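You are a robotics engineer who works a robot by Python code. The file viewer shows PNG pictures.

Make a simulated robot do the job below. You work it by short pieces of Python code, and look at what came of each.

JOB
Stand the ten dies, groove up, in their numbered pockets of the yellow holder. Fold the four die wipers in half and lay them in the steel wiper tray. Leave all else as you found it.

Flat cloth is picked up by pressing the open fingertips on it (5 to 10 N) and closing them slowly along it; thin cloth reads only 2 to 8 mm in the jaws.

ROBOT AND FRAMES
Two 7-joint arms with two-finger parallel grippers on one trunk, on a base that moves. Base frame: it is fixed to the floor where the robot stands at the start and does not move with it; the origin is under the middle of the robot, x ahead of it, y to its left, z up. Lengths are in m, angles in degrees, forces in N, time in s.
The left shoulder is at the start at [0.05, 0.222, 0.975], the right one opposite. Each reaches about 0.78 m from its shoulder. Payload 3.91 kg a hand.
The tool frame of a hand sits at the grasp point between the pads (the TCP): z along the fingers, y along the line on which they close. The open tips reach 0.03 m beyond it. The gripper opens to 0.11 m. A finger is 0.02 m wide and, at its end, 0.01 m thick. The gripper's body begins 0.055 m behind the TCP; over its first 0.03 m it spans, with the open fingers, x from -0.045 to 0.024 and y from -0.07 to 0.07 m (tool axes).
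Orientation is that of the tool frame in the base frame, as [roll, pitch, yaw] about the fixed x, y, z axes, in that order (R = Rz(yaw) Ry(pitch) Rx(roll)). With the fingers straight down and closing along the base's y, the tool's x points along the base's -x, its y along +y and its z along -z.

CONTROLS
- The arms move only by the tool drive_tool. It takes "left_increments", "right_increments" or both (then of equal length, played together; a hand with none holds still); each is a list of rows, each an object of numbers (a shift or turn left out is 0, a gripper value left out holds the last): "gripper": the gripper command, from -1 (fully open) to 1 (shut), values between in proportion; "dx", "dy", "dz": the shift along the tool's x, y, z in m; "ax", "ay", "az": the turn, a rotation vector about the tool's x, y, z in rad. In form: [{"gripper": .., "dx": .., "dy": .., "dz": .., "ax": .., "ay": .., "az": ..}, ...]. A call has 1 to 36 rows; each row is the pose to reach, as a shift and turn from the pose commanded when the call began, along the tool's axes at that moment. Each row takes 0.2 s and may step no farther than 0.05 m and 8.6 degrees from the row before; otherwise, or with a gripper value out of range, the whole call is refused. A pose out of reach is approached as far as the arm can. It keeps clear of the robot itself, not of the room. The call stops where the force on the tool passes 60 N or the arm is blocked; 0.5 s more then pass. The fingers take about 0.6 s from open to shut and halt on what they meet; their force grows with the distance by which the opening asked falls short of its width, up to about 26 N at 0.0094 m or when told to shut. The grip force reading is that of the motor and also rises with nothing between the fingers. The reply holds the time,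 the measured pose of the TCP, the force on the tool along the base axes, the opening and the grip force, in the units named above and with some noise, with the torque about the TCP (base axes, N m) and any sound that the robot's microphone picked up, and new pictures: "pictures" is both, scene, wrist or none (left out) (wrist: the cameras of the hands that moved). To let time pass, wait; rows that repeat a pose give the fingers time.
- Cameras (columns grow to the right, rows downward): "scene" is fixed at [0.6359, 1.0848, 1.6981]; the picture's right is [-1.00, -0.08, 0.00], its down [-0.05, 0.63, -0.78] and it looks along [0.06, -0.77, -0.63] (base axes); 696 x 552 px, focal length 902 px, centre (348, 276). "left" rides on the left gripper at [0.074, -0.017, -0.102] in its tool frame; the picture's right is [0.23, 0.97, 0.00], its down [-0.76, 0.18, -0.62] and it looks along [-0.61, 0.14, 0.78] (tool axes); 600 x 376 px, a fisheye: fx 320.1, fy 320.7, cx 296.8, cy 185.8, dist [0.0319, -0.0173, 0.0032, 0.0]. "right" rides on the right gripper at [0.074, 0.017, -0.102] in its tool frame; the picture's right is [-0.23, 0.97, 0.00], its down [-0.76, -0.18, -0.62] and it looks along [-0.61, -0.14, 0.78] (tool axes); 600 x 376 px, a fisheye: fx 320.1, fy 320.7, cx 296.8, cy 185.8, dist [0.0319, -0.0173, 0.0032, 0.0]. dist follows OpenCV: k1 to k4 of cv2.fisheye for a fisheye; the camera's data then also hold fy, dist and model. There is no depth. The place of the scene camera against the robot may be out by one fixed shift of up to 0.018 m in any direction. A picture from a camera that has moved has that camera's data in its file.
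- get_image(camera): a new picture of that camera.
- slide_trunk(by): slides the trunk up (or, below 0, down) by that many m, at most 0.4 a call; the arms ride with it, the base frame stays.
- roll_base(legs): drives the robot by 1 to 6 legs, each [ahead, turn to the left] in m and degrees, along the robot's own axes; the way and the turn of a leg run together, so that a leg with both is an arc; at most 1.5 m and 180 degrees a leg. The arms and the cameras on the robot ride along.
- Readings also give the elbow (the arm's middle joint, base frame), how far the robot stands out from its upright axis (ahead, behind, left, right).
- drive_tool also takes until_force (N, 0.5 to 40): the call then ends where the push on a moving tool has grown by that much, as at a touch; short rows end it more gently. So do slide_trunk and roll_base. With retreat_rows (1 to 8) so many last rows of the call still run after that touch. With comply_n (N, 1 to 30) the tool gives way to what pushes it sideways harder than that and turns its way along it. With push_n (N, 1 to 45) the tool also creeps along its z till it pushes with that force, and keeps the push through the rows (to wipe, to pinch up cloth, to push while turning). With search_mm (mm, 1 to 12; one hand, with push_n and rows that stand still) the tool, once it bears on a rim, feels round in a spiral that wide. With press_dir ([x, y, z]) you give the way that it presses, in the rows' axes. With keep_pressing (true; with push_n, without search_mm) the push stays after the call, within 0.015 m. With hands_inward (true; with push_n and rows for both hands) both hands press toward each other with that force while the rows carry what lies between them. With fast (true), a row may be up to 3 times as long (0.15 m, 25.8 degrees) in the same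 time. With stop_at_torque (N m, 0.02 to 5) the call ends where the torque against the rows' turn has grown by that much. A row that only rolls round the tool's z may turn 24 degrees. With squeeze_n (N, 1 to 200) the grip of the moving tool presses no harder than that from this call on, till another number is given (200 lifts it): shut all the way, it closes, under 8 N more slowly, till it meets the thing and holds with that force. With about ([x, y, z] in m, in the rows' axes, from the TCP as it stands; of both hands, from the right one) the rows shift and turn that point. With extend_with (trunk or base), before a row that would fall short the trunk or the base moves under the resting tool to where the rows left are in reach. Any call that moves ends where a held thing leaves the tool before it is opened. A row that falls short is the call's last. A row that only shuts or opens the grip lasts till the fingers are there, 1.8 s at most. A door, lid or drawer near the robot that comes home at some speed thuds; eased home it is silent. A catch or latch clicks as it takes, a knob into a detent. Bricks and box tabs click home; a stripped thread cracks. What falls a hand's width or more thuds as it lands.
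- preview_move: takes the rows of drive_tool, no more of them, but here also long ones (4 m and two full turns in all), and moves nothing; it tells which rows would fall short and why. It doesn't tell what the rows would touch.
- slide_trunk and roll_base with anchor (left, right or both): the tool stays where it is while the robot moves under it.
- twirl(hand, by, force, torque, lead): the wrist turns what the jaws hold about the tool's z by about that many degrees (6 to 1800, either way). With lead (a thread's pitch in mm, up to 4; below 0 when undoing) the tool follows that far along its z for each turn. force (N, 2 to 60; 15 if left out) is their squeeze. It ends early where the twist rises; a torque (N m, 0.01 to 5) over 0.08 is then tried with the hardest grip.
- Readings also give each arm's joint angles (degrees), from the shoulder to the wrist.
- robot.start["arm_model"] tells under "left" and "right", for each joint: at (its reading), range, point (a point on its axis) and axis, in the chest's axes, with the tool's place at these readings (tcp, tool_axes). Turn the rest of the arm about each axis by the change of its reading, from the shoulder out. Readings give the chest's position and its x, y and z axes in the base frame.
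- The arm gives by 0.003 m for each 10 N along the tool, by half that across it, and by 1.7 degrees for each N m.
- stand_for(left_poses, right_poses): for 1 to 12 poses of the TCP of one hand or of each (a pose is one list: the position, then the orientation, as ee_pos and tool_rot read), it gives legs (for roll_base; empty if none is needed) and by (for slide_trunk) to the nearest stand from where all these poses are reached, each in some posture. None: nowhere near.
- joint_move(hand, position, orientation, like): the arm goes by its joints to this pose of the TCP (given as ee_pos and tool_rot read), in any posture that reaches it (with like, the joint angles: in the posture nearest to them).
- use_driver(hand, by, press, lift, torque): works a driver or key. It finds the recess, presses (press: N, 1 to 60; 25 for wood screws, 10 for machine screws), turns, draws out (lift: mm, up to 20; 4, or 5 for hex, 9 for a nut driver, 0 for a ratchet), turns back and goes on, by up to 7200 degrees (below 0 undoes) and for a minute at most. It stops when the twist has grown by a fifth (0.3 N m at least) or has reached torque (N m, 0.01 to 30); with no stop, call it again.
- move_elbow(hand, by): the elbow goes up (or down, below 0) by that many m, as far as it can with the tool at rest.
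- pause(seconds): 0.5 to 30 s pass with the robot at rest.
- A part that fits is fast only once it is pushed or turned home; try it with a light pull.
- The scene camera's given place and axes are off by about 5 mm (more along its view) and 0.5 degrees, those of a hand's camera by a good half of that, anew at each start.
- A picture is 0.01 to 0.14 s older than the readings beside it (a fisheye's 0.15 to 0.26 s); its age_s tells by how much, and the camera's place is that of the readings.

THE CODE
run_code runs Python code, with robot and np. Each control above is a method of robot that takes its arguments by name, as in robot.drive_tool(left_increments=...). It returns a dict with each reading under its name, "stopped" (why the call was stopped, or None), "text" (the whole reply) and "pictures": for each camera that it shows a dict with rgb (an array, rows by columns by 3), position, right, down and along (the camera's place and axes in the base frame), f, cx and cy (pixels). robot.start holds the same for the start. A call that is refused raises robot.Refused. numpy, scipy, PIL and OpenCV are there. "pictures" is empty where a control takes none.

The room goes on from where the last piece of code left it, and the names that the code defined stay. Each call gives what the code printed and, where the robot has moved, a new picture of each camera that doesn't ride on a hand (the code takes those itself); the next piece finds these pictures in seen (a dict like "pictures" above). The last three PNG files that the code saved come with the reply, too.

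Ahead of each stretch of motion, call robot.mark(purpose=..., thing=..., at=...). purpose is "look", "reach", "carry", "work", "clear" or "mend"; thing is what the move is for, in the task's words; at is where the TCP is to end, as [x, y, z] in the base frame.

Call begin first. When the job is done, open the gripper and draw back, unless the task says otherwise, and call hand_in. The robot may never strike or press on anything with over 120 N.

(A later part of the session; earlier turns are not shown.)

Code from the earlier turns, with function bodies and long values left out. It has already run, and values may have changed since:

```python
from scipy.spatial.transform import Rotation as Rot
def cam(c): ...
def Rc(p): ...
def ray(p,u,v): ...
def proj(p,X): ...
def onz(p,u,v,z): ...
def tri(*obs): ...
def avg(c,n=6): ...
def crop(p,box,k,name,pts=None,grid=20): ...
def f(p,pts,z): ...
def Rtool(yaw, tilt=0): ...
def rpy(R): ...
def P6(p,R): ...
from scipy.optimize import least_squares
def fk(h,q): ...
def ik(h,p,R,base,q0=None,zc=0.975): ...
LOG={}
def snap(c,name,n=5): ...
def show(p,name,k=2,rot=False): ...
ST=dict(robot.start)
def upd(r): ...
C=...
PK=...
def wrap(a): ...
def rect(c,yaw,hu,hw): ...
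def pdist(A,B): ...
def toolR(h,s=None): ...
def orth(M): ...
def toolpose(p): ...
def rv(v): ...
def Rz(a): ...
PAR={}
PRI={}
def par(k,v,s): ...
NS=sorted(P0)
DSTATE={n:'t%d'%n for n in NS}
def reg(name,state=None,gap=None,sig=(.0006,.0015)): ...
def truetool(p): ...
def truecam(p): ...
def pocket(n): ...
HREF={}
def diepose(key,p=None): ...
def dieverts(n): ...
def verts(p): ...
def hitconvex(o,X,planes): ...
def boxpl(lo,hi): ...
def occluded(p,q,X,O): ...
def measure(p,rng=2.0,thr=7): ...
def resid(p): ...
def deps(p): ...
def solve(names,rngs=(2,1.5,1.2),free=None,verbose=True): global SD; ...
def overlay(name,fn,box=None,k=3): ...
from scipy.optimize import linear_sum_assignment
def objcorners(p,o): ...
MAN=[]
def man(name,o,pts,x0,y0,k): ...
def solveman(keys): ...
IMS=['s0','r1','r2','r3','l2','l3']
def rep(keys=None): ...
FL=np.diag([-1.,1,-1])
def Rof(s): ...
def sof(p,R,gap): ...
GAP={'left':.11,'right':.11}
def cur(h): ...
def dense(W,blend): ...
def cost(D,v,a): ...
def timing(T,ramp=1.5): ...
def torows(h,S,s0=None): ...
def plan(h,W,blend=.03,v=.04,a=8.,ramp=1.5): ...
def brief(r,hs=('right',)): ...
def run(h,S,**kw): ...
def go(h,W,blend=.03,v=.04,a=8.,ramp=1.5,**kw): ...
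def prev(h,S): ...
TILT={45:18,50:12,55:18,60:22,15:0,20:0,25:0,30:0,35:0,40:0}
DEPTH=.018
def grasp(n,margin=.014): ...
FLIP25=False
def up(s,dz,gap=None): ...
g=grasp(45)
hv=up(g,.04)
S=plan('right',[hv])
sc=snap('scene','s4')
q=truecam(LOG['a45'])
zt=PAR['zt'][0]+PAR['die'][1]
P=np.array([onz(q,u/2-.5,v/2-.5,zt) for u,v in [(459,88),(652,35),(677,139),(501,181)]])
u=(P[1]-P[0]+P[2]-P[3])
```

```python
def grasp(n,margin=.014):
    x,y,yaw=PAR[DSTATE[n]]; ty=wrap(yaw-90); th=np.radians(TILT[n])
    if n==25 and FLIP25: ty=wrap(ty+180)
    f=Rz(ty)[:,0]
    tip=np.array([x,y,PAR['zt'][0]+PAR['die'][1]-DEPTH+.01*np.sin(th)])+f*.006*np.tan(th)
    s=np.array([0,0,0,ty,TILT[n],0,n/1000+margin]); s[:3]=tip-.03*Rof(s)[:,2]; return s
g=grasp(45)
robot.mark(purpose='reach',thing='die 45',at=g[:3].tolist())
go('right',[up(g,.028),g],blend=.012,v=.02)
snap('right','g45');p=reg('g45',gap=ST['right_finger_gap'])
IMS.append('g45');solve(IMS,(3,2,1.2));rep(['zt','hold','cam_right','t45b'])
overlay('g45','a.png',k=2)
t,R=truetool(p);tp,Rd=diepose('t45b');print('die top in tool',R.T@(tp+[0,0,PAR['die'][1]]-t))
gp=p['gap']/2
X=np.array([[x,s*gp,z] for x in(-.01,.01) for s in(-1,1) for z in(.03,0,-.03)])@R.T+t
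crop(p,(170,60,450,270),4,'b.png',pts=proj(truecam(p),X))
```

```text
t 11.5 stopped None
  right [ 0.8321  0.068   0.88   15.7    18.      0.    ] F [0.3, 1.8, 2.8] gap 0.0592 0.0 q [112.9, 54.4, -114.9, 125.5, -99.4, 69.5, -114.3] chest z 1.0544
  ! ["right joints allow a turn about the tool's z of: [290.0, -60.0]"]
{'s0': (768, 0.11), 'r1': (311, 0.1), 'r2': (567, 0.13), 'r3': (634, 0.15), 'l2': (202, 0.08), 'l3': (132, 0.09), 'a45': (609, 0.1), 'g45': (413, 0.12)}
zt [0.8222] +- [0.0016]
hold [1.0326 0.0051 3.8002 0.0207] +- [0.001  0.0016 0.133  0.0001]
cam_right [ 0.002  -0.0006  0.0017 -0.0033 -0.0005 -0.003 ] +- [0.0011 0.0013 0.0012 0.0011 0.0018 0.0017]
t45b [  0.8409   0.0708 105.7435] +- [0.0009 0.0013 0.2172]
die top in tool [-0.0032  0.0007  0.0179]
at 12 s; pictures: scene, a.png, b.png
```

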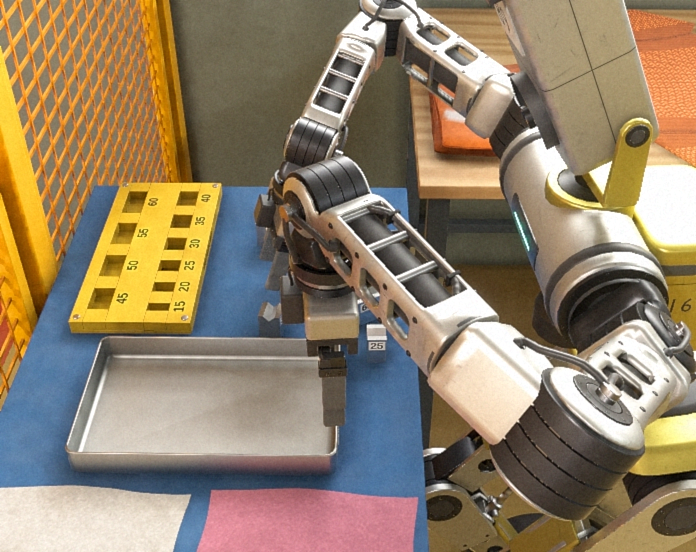

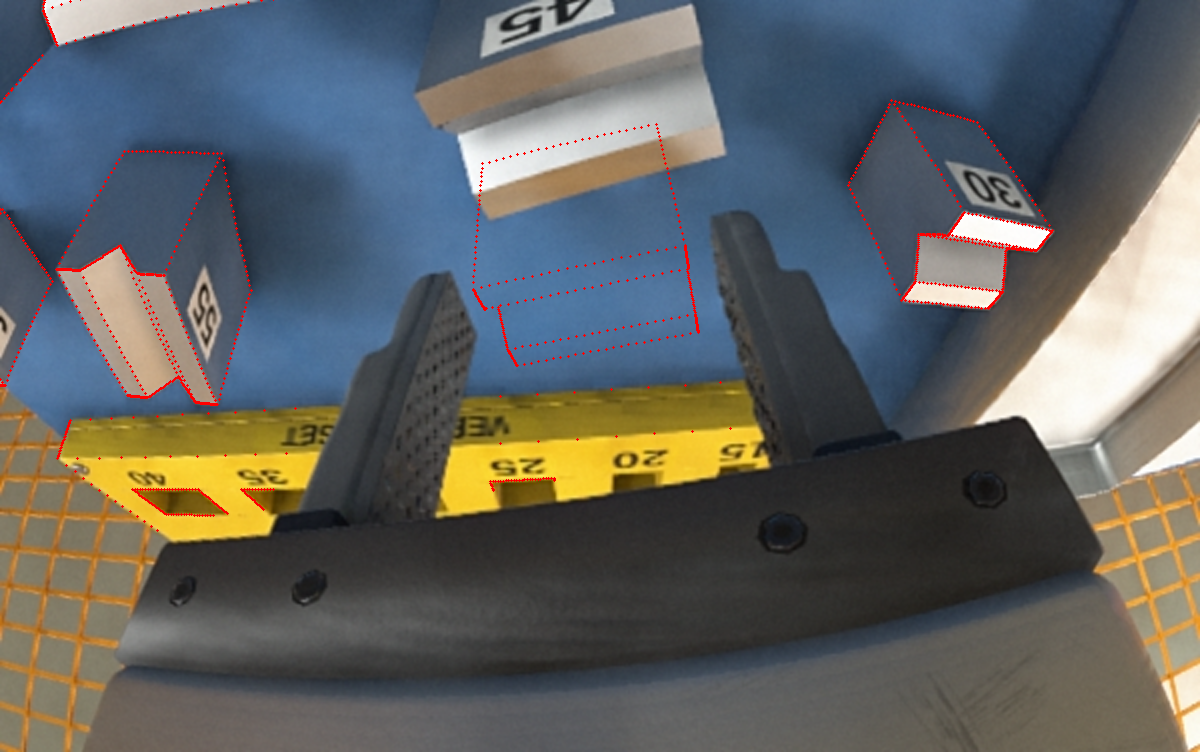

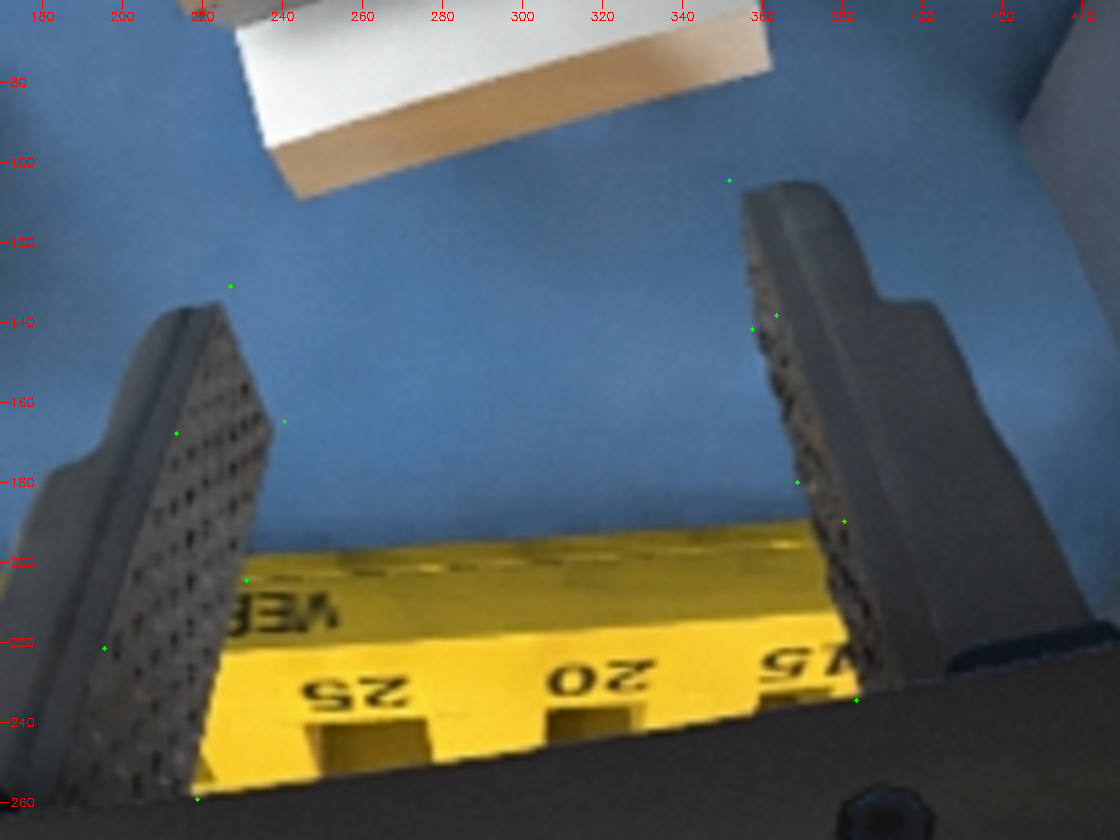

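```python
p=LOG['g45'];q=truecam(p);zt=PAR['zt'][0]+PAR['die'][1]
uv=np.array([(415,96),(694,5),(724,153),(490,219)])/2-.5
P=np.array([onz(q,u,v,zt) for u,v in uv]);print(P,P.mean(0),[np.linalg.norm(P[i]-P[(i+1)%4]) for i in range(4)])
M=np.array([[-.0225,.015,0],[.0225,.015,0],[.0225,-.015,0],[-.0225,-.015,0]])
s=least_squares(lambda x:(proj(q,M@(rv(x[3:])@Rz(105)).T+x[:3])-uv).ravel(),[*P.mean(0),0,0,0]);print(s.x,s.fun)
print(q['position'])
a=snap('right','tmp');show(a,'a.png');b=snap('scene','tmp2');crop(b,(200,180,380,345),6,'b.png');c=snap('left','tmp3');crop(c,(0,0,150,200),5,'c.png')
```

```text
[[0.7852 0.0395 0.8652]
 [0.7692 0.0818 0.8652]
 [0.7969 0.0916 0.8652]
 [0.8128 0.05   0.8652]] [0.791  0.0657 0.8652] [np.float64(0.04523590727839567), np.float64(0.029391976151740738), np.float64(0.04455824203660428), np.float64(0.029429870009379994)]
[ 0.7913  0.0659  0.8648 -0.0269  0.018   0.087 ] [ 0.0465 -0.1545 -0.1327  0.2656  0.2658 -0.2615 -0.1778  0.1479]
[0.7308 0.0588 0.955 ]
at 12 s; pictures: a.png, b.png, c.png
```

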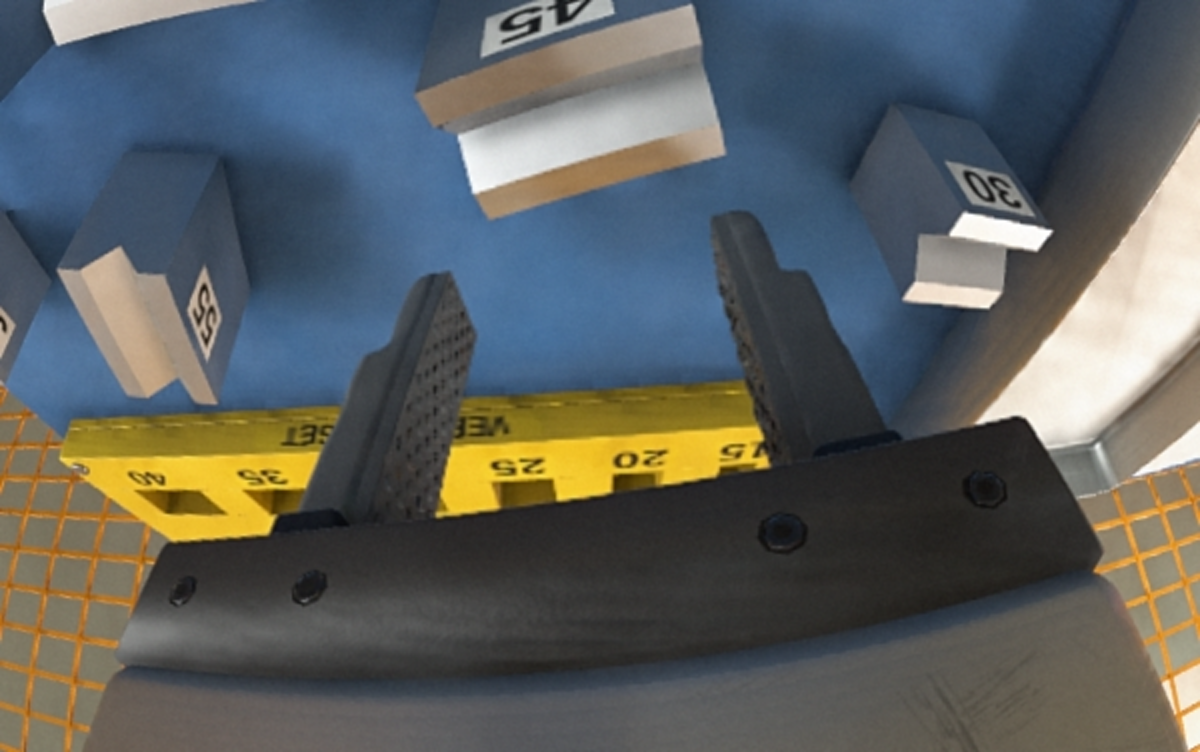

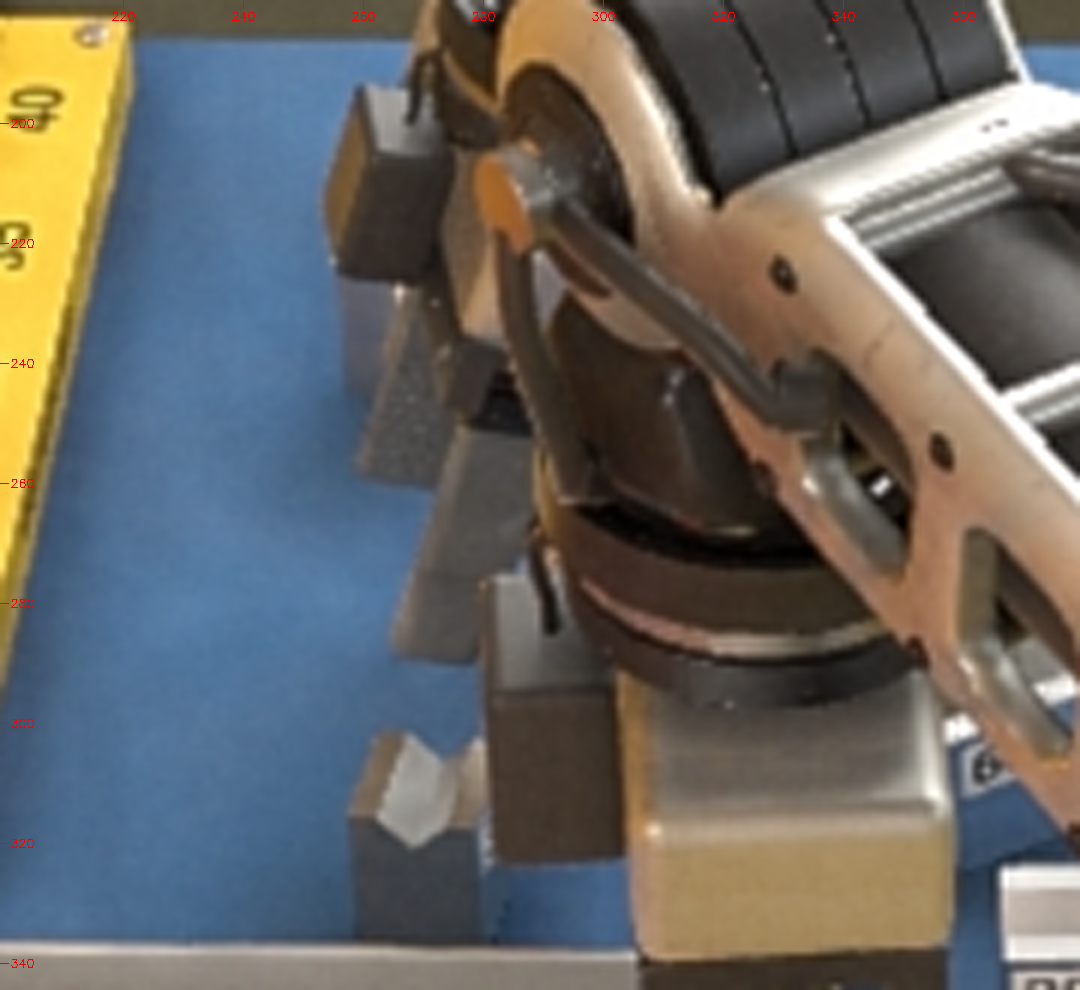

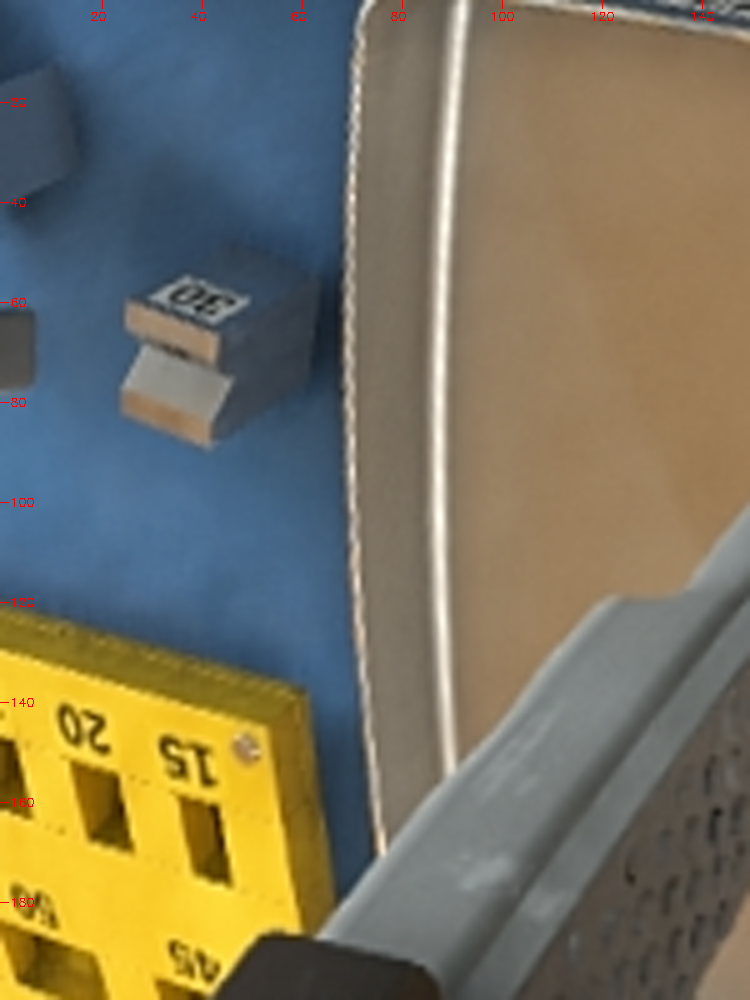

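```python
par('t45c',[.791,.0657,110],[.02,.02,5]);DSTATE[45]='t45c';reg('g45',gap=ST['right_finger_gap'])
solve(IMS,(3,2,1.2));rep(['zt','hold','cam_right','t45c'])
r=upd(robot.pause(seconds=.6));brief(r)
snap('right','g45b');reg('g45b',gap=ST['right_finger_gap']);overlay('g45b','a.png',k=2)
print(np.abs(LOG['g45b']['rgb'].astype(float)-LOG['g45']['rgb'])[:120,200:370].mean())
```

```text
{'s0': (767, 0.12), 'r1': (312, 0.1), 'r2': (566, 0.14), 'r3': (635, 0.14), 'l2': (203, 0.08), 'l3': (136, 0.09), 'a45': (609, 0.1), 'g45': (508, 0.12)}
zt [0.8224] +- [0.0016]
hold [1.0324 0.0051 3.7875 0.0207] +- [0.001  0.0016 0.1326 0.0001]
cam_right [ 0.002  -0.0006  0.0016 -0.0035 -0.0005 -0.0028] +- [0.0011 0.0013 0.0012 0.001  0.0018 0.0017]
t45c [  0.791    0.0657 110.4575] +- [0.0009 0.0012 0.1785]
t 12.1 stopped None
  right [ 0.8322  0.0681  0.8804 15.7    18.1    -0.    ] F [0.5, 1.6, 2.9] gap 0.0592 0.0 q [112.9, 54.4, -114.8, 125.5, -99.4, 69.5, -114.3] chest z 1.0544
13.332336601307189
at 12 s; pictures: scene, a.png
```

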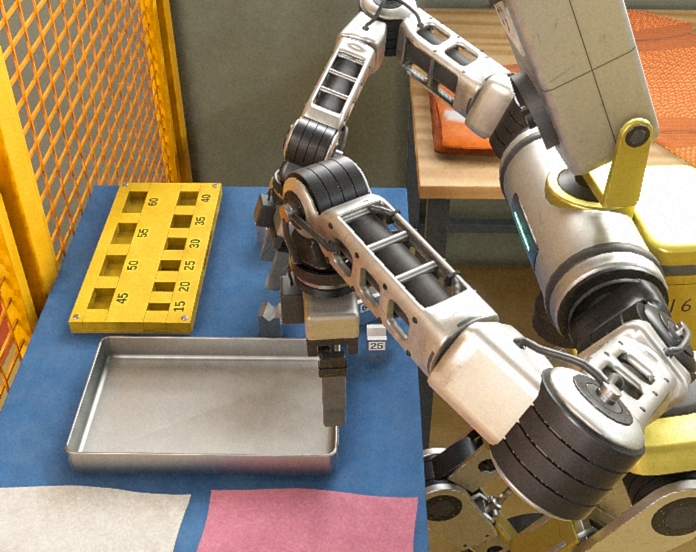

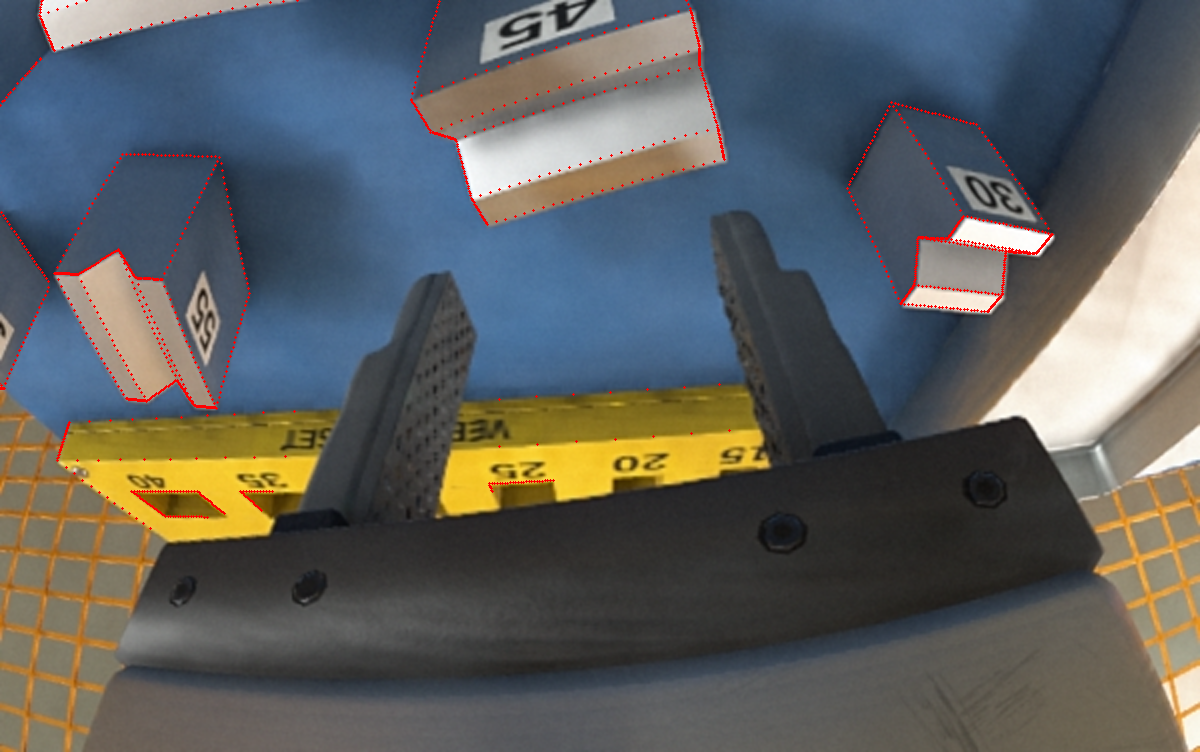

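```python
IMS.append('g45b')
for n in ('a45','g45'): PRI['im_'+n][1][:]=[.0012]*3+[.003]*3
solve(IMS,(2,1.2));rep(['zt','hold','cam_right','t45c'])
g=grasp(45); w=g.copy(); w[:3]+=Rz(g[3])[:,0]*.03
robot.mark(purpose='reach',thing='die 45',at=g[:3].tolist())
S=plan('right',[w,g],blend=.012,v=.02); prev('right',S)
run('right',np.vstack([S,S[-1:]]))
snap('right','g45c');p=reg('g45c',gap=ST['right_finger_gap'])
overlay('g45c','a.png',k=2)
```

```text
{'s0': (756, 0.12), 'r1': (313, 0.1), 'r2': (565, 0.14), 'r3': (638, 0.15), 'l2': (211, 0.08), 'l3': (145, 0.09), 'a45': (614, 0.1), 'g45': (509, 0.11), 'g45b': (506, 0.11)}
zt [0.824] +- [0.0016]
hold [1.0314 0.0051 3.8069 0.0207] +- [0.001  0.0016 0.136  0.0001]
cam_right [ 0.0017 -0.0006  0.0006 -0.0035 -0.0005 -0.003 ] +- [0.0011 0.0013 0.0013 0.001  0.0018 0.0017]
t45c [  0.7904   0.0655 110.4927] +- [0.0009 0.0012 0.1579]
every row is in reach
t 13.4 stopped None
  right [ 0.7842  0.0629  0.8808 20.4    18.2     0.    ] F [0.0, 1.4, 0.3] gap 0.0592 0.1 q [115.8, 58.9, -116.3, 136.1, -100.7, 70.2, -113.1] chest z 1.0535
  ! ["right joints allow a turn about the tool's z of: [280.0, -60.0]"]
at 13 s; pictures: scene, a.png
```

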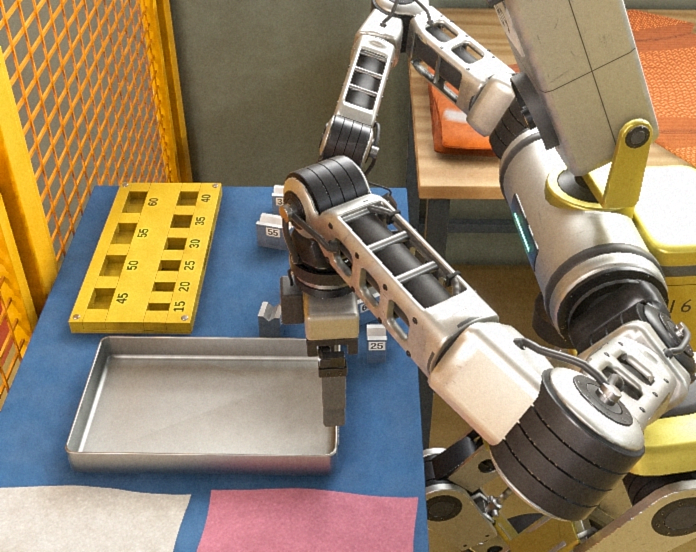

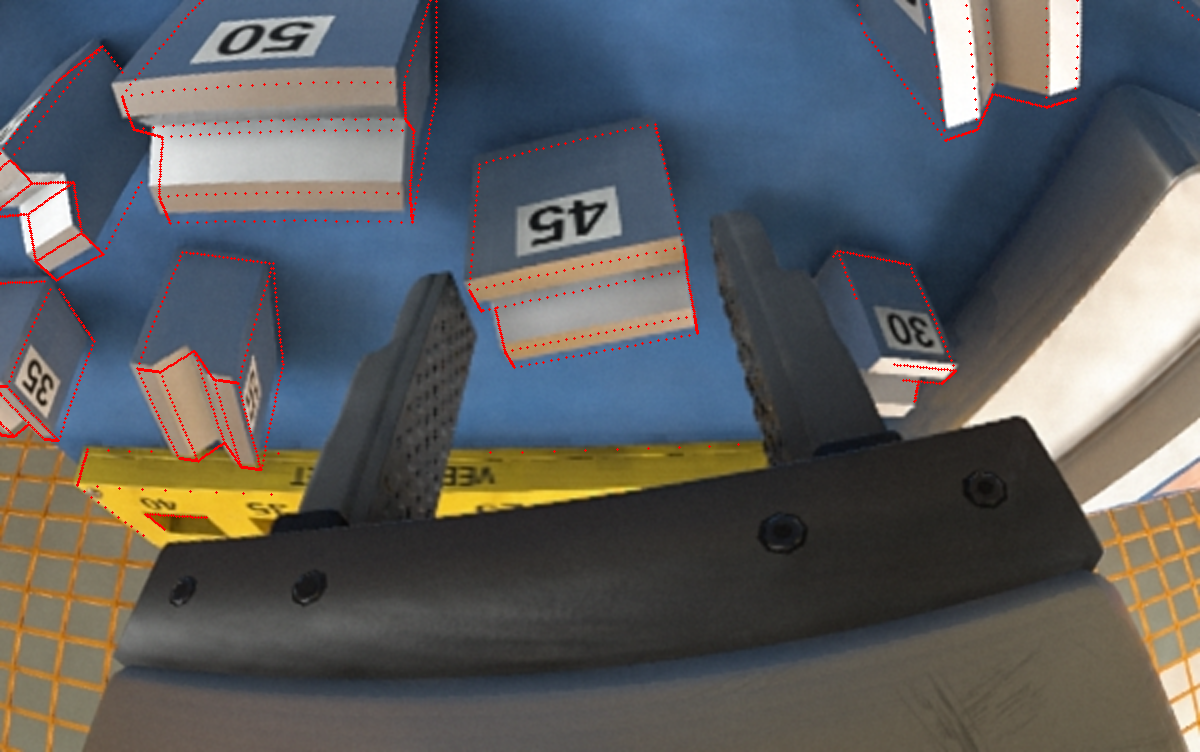

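```python
def grip(h,gap,**kw):
    r=upd(robot.drive_tool(**{h+'_increments':[dict(gripper=float(1-2*gap/.11))]},**kw)); GAP[h]=gap; brief(r,(h,)); return r
robot.mark(purpose='reach',thing='die 45',at=cur('right')[:3].tolist())
grip('right',0.)
def inhand(n,name,key):
    p=LOG[name]; t,R=toolpose(p); tp,Rd=diepose(DSTATE[n])
    HREF[key]=R.T@Rd; v=R.T@(tp-t); par(key,[*v,0,0,0],[.003]*3+[.03]*3)
snap('right','c45');inhand(45,'c45','h45');DSTATE[45]='h45';p=reg('c45',gap=.045)
IMS.append('c45');solve(IMS,(4,3,2,1.2));rep(['zt','hold','cam_right','die','h45']);print(PAR['im_c45'],diepose('h45',p))
overlay('c45','a.png',k=2)
```

```text
t 14.4 stopped None
  right [ 0.7843  0.0634  0.8802 20.5    18.1    -0.1   ] F [0.0, 2.8, 0.1] gap 0.0448 25.5 q [115.6, 58.8, -116.3, 136.1, -100.8, 70.2, -113.0] chest z 1.0535
  ! ["right joints allow a turn about the tool's z of: [280.0, -60.0]"]
{'s0': (767, 0.11), 'r1': (314, 0.1), 'r2': (563, 0.14), 'r3': (637, 0.14), 'l2': (210, 0.09), 'l3': (145, 0.09), 'a45': (613, 0.1), 'g45': (508, 0.11), 'g45b': (503, 0.1), 'c45': (660, 0.11)}
zt [0.8237] +- [0.0014]
hold [1.0314 0.0051 3.8272 0.0207] +- [0.0009 0.0015 0.1248 0.0001]
cam_right [ 0.0018 -0.0006  0.0008 -0.0033 -0.0006 -0.0034] +- [0.001  0.0012 0.0011 0.0009 0.0017 0.0015]
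die [0.03   0.0427 0.008  0.008 ] +- [0.     0.0001 0.     0.0001]
h45 [ 0.0118 -0.0003  0.0558  0.0016 -0.001  -0.0003] +- [0.0009 0.0011 0.0014 0.0106 0.0045 0.0081]
[ 0.0003  0.      0.     -0.0009  0.0001  0.    ] (array([0.7907, 0.0653, 0.8237]), array([[-0.3499, -0.9368, -0.0015],
       [ 0.9368, -0.3499,  0.002 ],
       [-0.0024, -0.0007,  1.    ]]))
at 14 s; pictures: scene, a.png
```

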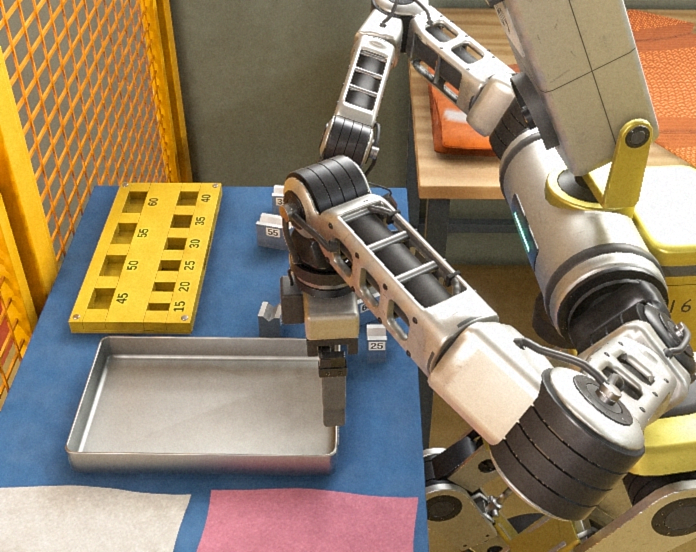

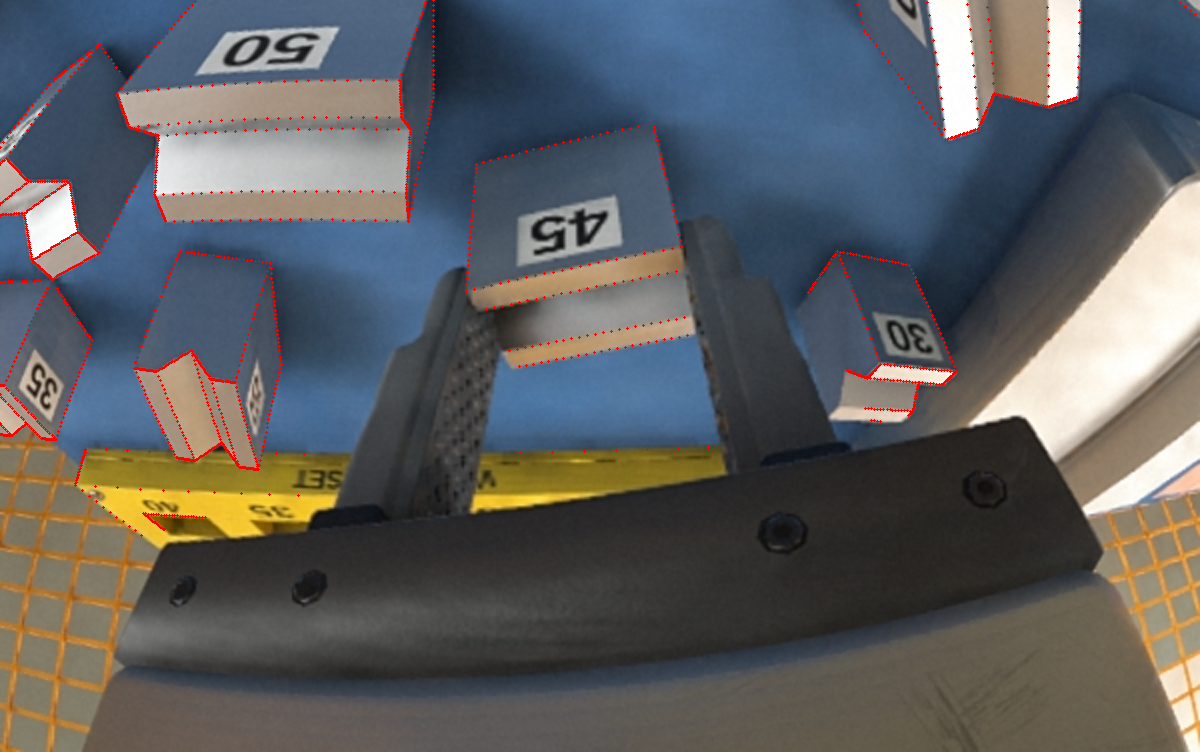

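```python
def toolfor(n,key,dz,p=None):
    v=PAR[key]; Rh=rv(v[3:])@HREF[key]
    best=None
    for a in (90,-90):
        Rd=Rz(PAR['hold'][2]+a); R=Rd@Rh.T; t=pocket(n)+[0,0,dz]-R@v[:3]
        if p is not None:
            e=PAR['im_'+p['name']]; t=t-e[:3]; R=rv(e[3:]).T@R
        s=sof(t,R,0.)
        if best is None or abs(s[3])<abs(best[3]): best=s
    return best
def settle(t=.5):
    r=upd(robot.pause(seconds=t)); return r
def carry(n,key,lift=.058):
    s0=cur('right'); e=toolfor(n,key,.007); e[3]=e[3]
    a=up(s0,lift); b=e.copy(); b[2]=max(a[2],e[2]+.02)
    S=plan('right',[a,b,e],blend=[.022,.025])
    r=robot.preview_move(right_increments=torows('right',S)); print(len(S),r['text'])
    if 'every row is in reach' not in r['text']: return None
    robot.mark(purpose='carry',thing='die %d'%n,at=up(e,-.025)[:3].tolist())
    r=run('right',S); r=settle(); brief(r); return r
def offs(n,key,p):
    t,R=diepose(key,p); Rh=Rz(PAR['hold'][2]); d=Rh.T@(t-pocket(n)); M=Rh.T@R
    print('die-pocket mm',d*1000,'yaw err',wrap(2*(np.degrees(np.arctan2(M[1,0],M[0,0]))-90))/2,'lean',np.degrees(M[:2,2])); return d
if carry(45,'h45'):
    snap('right','o45');p=reg('o45',gap=.045);overlay('o45','b.png',k=2)
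    IMS.append('o45');solve(IMS,(4,3,2,1.2));rep(['zt','hold','cam_right','die','h45','clr']);print(PAR['im_o45']);offs(45,'h45',p)
    overlay('o45','a.png',k=2)
```

```text
11 every row is in reach
t 17.2 stopped None
  right [ 1.0665  0.1327  0.9073  4.     17.8    -0.1   ] F [-0.3, 0.6, -4.4] gap 0.0448 26.3 q [101.2, 16.6, -108.9, 49.1, -82.4, 71.2, -142.7] chest z 1.0545
  ! ["right joints allow a turn about the tool's z of: [320.0, -30.0]"]
t 17.7 stopped None
  right [ 1.067   0.1326  0.9067  4.     17.8    -0.1   ] F [-0.4, 0.3, -4.5] gap 0.0448 25.7 q [101.1, 16.6, -108.8, 48.9, -82.4, 71.1, -142.8] chest z 1.0545
{'s0': (769, 0.11), 'r1': (313, 0.1), 'r2': (560, 0.14), 'r3': (637, 0.14), 'l2': (209, 0.08), 'l3': (137, 0.08), 'a45': (613, 0.11), 'g45': (508, 0.11), 'g45b': (503, 0.1), 'c45': (659, 0.11), 'o45': (329, 0.09)}
zt [0.8236] +- [0.0013]
hold [1.0318 0.0054 3.8777 0.0207] +- [0.0008 0.0011 0.094  0.0001]
cam_right [ 0.0017 -0.0005  0.0009 -0.0032  0.0001 -0.0039] +- [0.0009 0.0011 0.001  0.0008 0.0013 0.0012]
die [0.03   0.0427 0.008  0.008 ] +- [0.     0.0001 0.     0.0001]
h45 [ 0.0117 -0.0004  0.0558  0.0021 -0.0016  0.0001] +- [0.0008 0.001  0.0013 0.0054 0.0028 0.0047]
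clr [0.0009 0.001 ] +- [0. 0.]
[-0.0004 -0.0004  0.0002  0.0001  0.      0.0001]
die-pocket mm [-0.3761 -0.9105  5.956 ] yaw err 0.058061991541251246 lean [0.2862 0.1047]
at 18 s; pictures: scene, b.png, a.png
```

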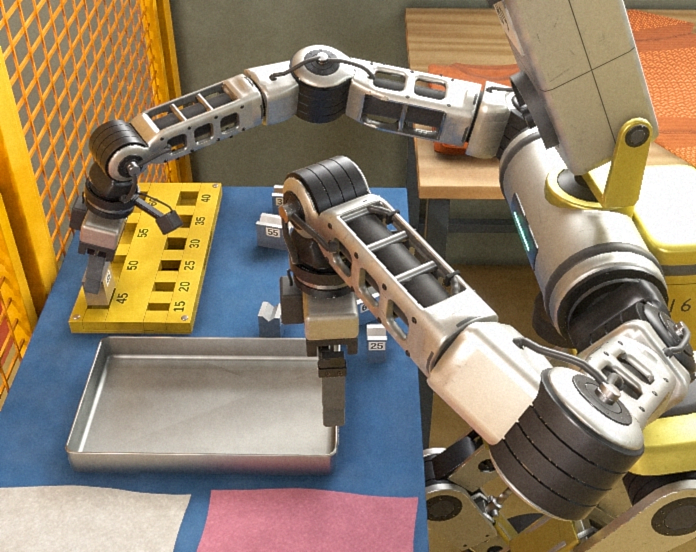

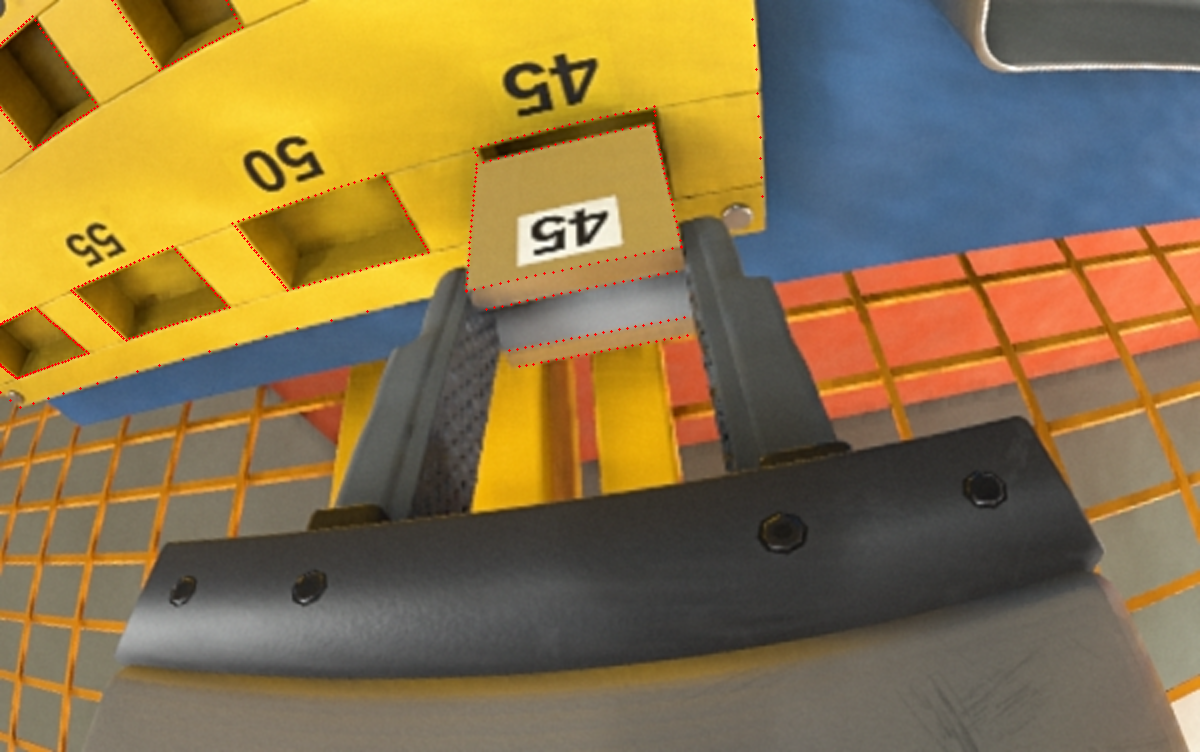

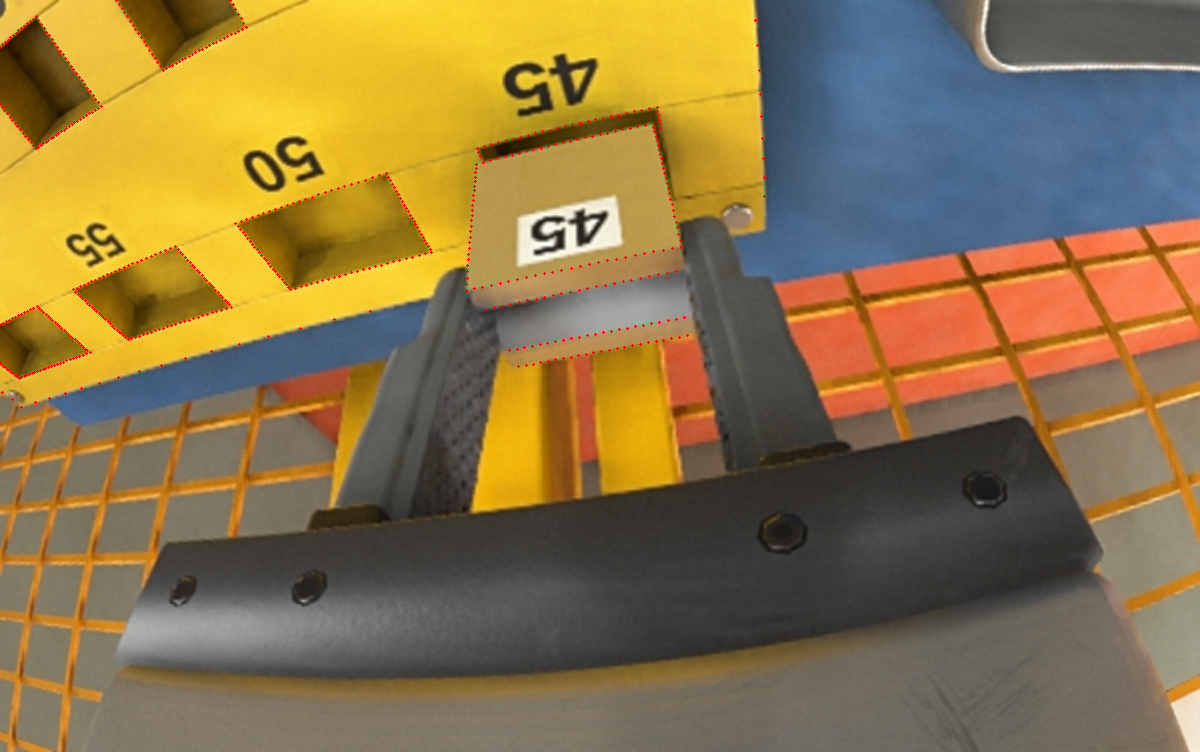

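```python
def insert(n,key,p,depth=.023,force=7):
    s0=cur('right'); e=toolfor(n,key,0.,p)
    t,R=toolpose(p); sp=sof(t,R,0); 
    e[:6]+=s0[:6]-sp[:6]   # work from the pose of the picture
    h=s0[2]-e[2]
    S=[up(e,h-.001),up(e,h*.5),up(e,.0005),up(e,-.004)]+[up(e,-d) for d in np.arange(.0085,depth+.004,.0045)]
    S[-1]=up(e,-depth)
    robot.mark(purpose='carry',thing='die %d'%n,at=up(e,-.018)[:3].tolist())
    r=run('right',np.array(S),until_force=force); print('depth mm',(e[2]-cur('right')[2])*1000); return r
insert(45,'h45',LOG['o45'])
snap('right','i45');p=reg('i45',gap=.045,sig=(.0012,.003));overlay('i45','a.png',k=2);offs(45,'h45',p)
```

```text
t 20.0 stopped stopped in row 9 (right hand): the force on the tool changed by as much as was asked; the commanded pose now lies on the row's line, as far along as the tool got
  right [ 1.067   0.1335  0.8862  4.     18.2    -0.    ] F [-0.1, 0.8, -1.5] gap 0.0448 25.6 q [99.2, 16.8, -109.3, 49.8, -83.7, 68.7, -141.6] chest z 1.0544
  ! ["right joints allow a turn about the tool's z of: [310.0, -30.0]", "stopped in row 9 (right hand): the force on the tool changed by as much as was asked; the commanded pose now lies on the row's line, as far along as the tool got"]
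depth mm 14.514390201916694
die-pocket mm [  0.4038   0.4367 -14.7997] yaw err 0.05401435425248735 lean [-0.116   0.0924]
at 20 s; pictures: scene, a.png
```

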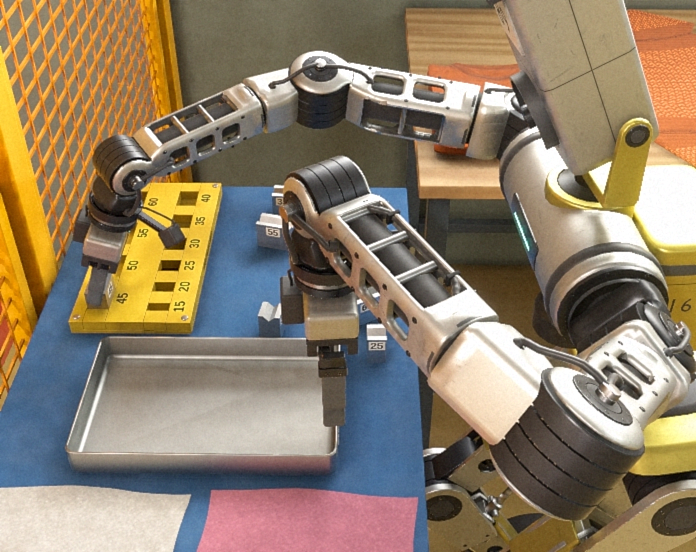

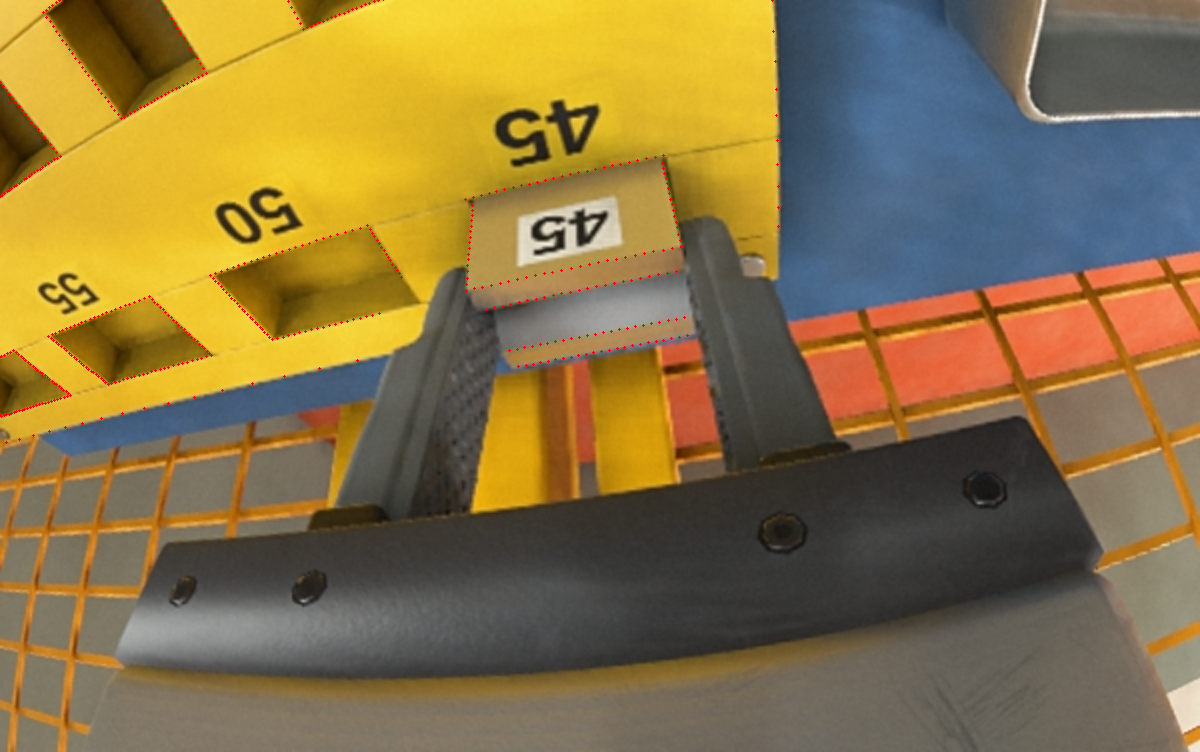

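```python
p=LOG['i45'];q=truecam(p)
for d in (.012,.015,.018): print(d,proj(q,objcorners(p,150)-[0,0,d]).round(1).tolist())
crop(p,(90,100,220,180),8,'b.png',pts=proj(q,objcorners(p,150)-[0,0,.015]))
def placed(n):
    c=pocket(n); par('p%d'%n,[c[0],c[1],PAR['hold'][2]+90,PAR['hold'][3]-.015],[.001,.001,1.5,.003]); DSTATE[n]='p%d'%n
def release_to(n,m,margin=.014,clear=.925,hov=.035):
    s0=cur('right'); og=n/1000+.009
    robot.mark(purpose='clear',thing='die %d'%n,at=up(s0,.035)[:3].tolist())
    grip('right',og); placed(n)
    s0=cur('right'); g=grasp(m,margin); hv=up(g,hov)
    a=s0.copy(); a[2]=max(clear,s0[2]+.04)+.006; b=hv.copy(); b[2]=max(a[2],hv[2]+.012)
    S=plan('right',[a,b,hv],blend=[.02,.02]); 
    r=robot.preview_move(right_increments=torows('right',np.vstack([S,g]))); print(len(S),r['text'])
    if 'every row is in reach' not in r['text']: return None
    robot.mark(purpose='reach',thing='die %d'%m,at=g[:3].tolist())
    return run('right',S)
def look(name,sig=(.002,.005),gap=None,rngs=(5,3,2,1.2),keys=(),fn='a.png'):
    snap('right',name);p=reg(name,gap=gap or ST['right_finger_gap'],sig=sig)
    solve([name],rngs,free=lambda k:k[:2]=='im' or k in keys)
    m=p['meas'];r=resid(p)
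    print('im',PAR['im_'+name],{int(o):(int((m['o']==o).sum()),round(float(np.median(abs(r[m['o']==o]))),2)) for o in np.unique(m['o']) if 0<o<100})
    overlay(name,fn,k=2); return p
if release_to(45,60): look('a60')
```

```text
0.012 [[110.7, 121.6], [139.7, 154.3], [211.5, 135.8], [187.1, 96.6]]
0.015 [[112.2, 118.0], [140.7, 150.7], [212.0, 132.1], [188.1, 92.9]]
0.018 [[113.6, 114.4], [141.7, 147.2], [212.5, 128.4], [189.0, 89.3]]
t 20.5 stopped None
  right [ 1.0661  0.1336  0.8864  4.     18.2    -0.    ] F [0.6, 1.4, 0.3] gap 0.054 0.1 q [99.3, 17.0, -109.4, 50.3, -83.8, 68.7, -141.3] chest z 1.0545
  ! ["right joints allow a turn about the tool's z of: [310.0, -30.0]"]
12 every row is in reach
t 23.4 stopped None
  right [  0.6961   0.1281   0.9145 -54.8     22.1      0.3   ] F [1.2, -0.4, 0.8] gap 0.074 0.1 q [124.2, 20.9, -110.3, 133.0, -75.1, 85.8, -12.9] chest z 1.0542
  ! ["right joints allow a turn about the tool's z of: [220.0, -160.0]"]
{'a60': (571, 0.19)}
im [ 0.0009 -0.0011  0.0003 -0.0029 -0.0055 -0.0002] {15: (10, 0.33), 20: (20, 0.2), 30: (103, 0.09), 35: (8, 0.4), 40: (27, 0.16), 45: (50, 0.4), 50: (96, 0.18), 55: (31, 0.22), 60: (117, 0.29)}
at 23 s; pictures: scene, b.png, a.png
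```

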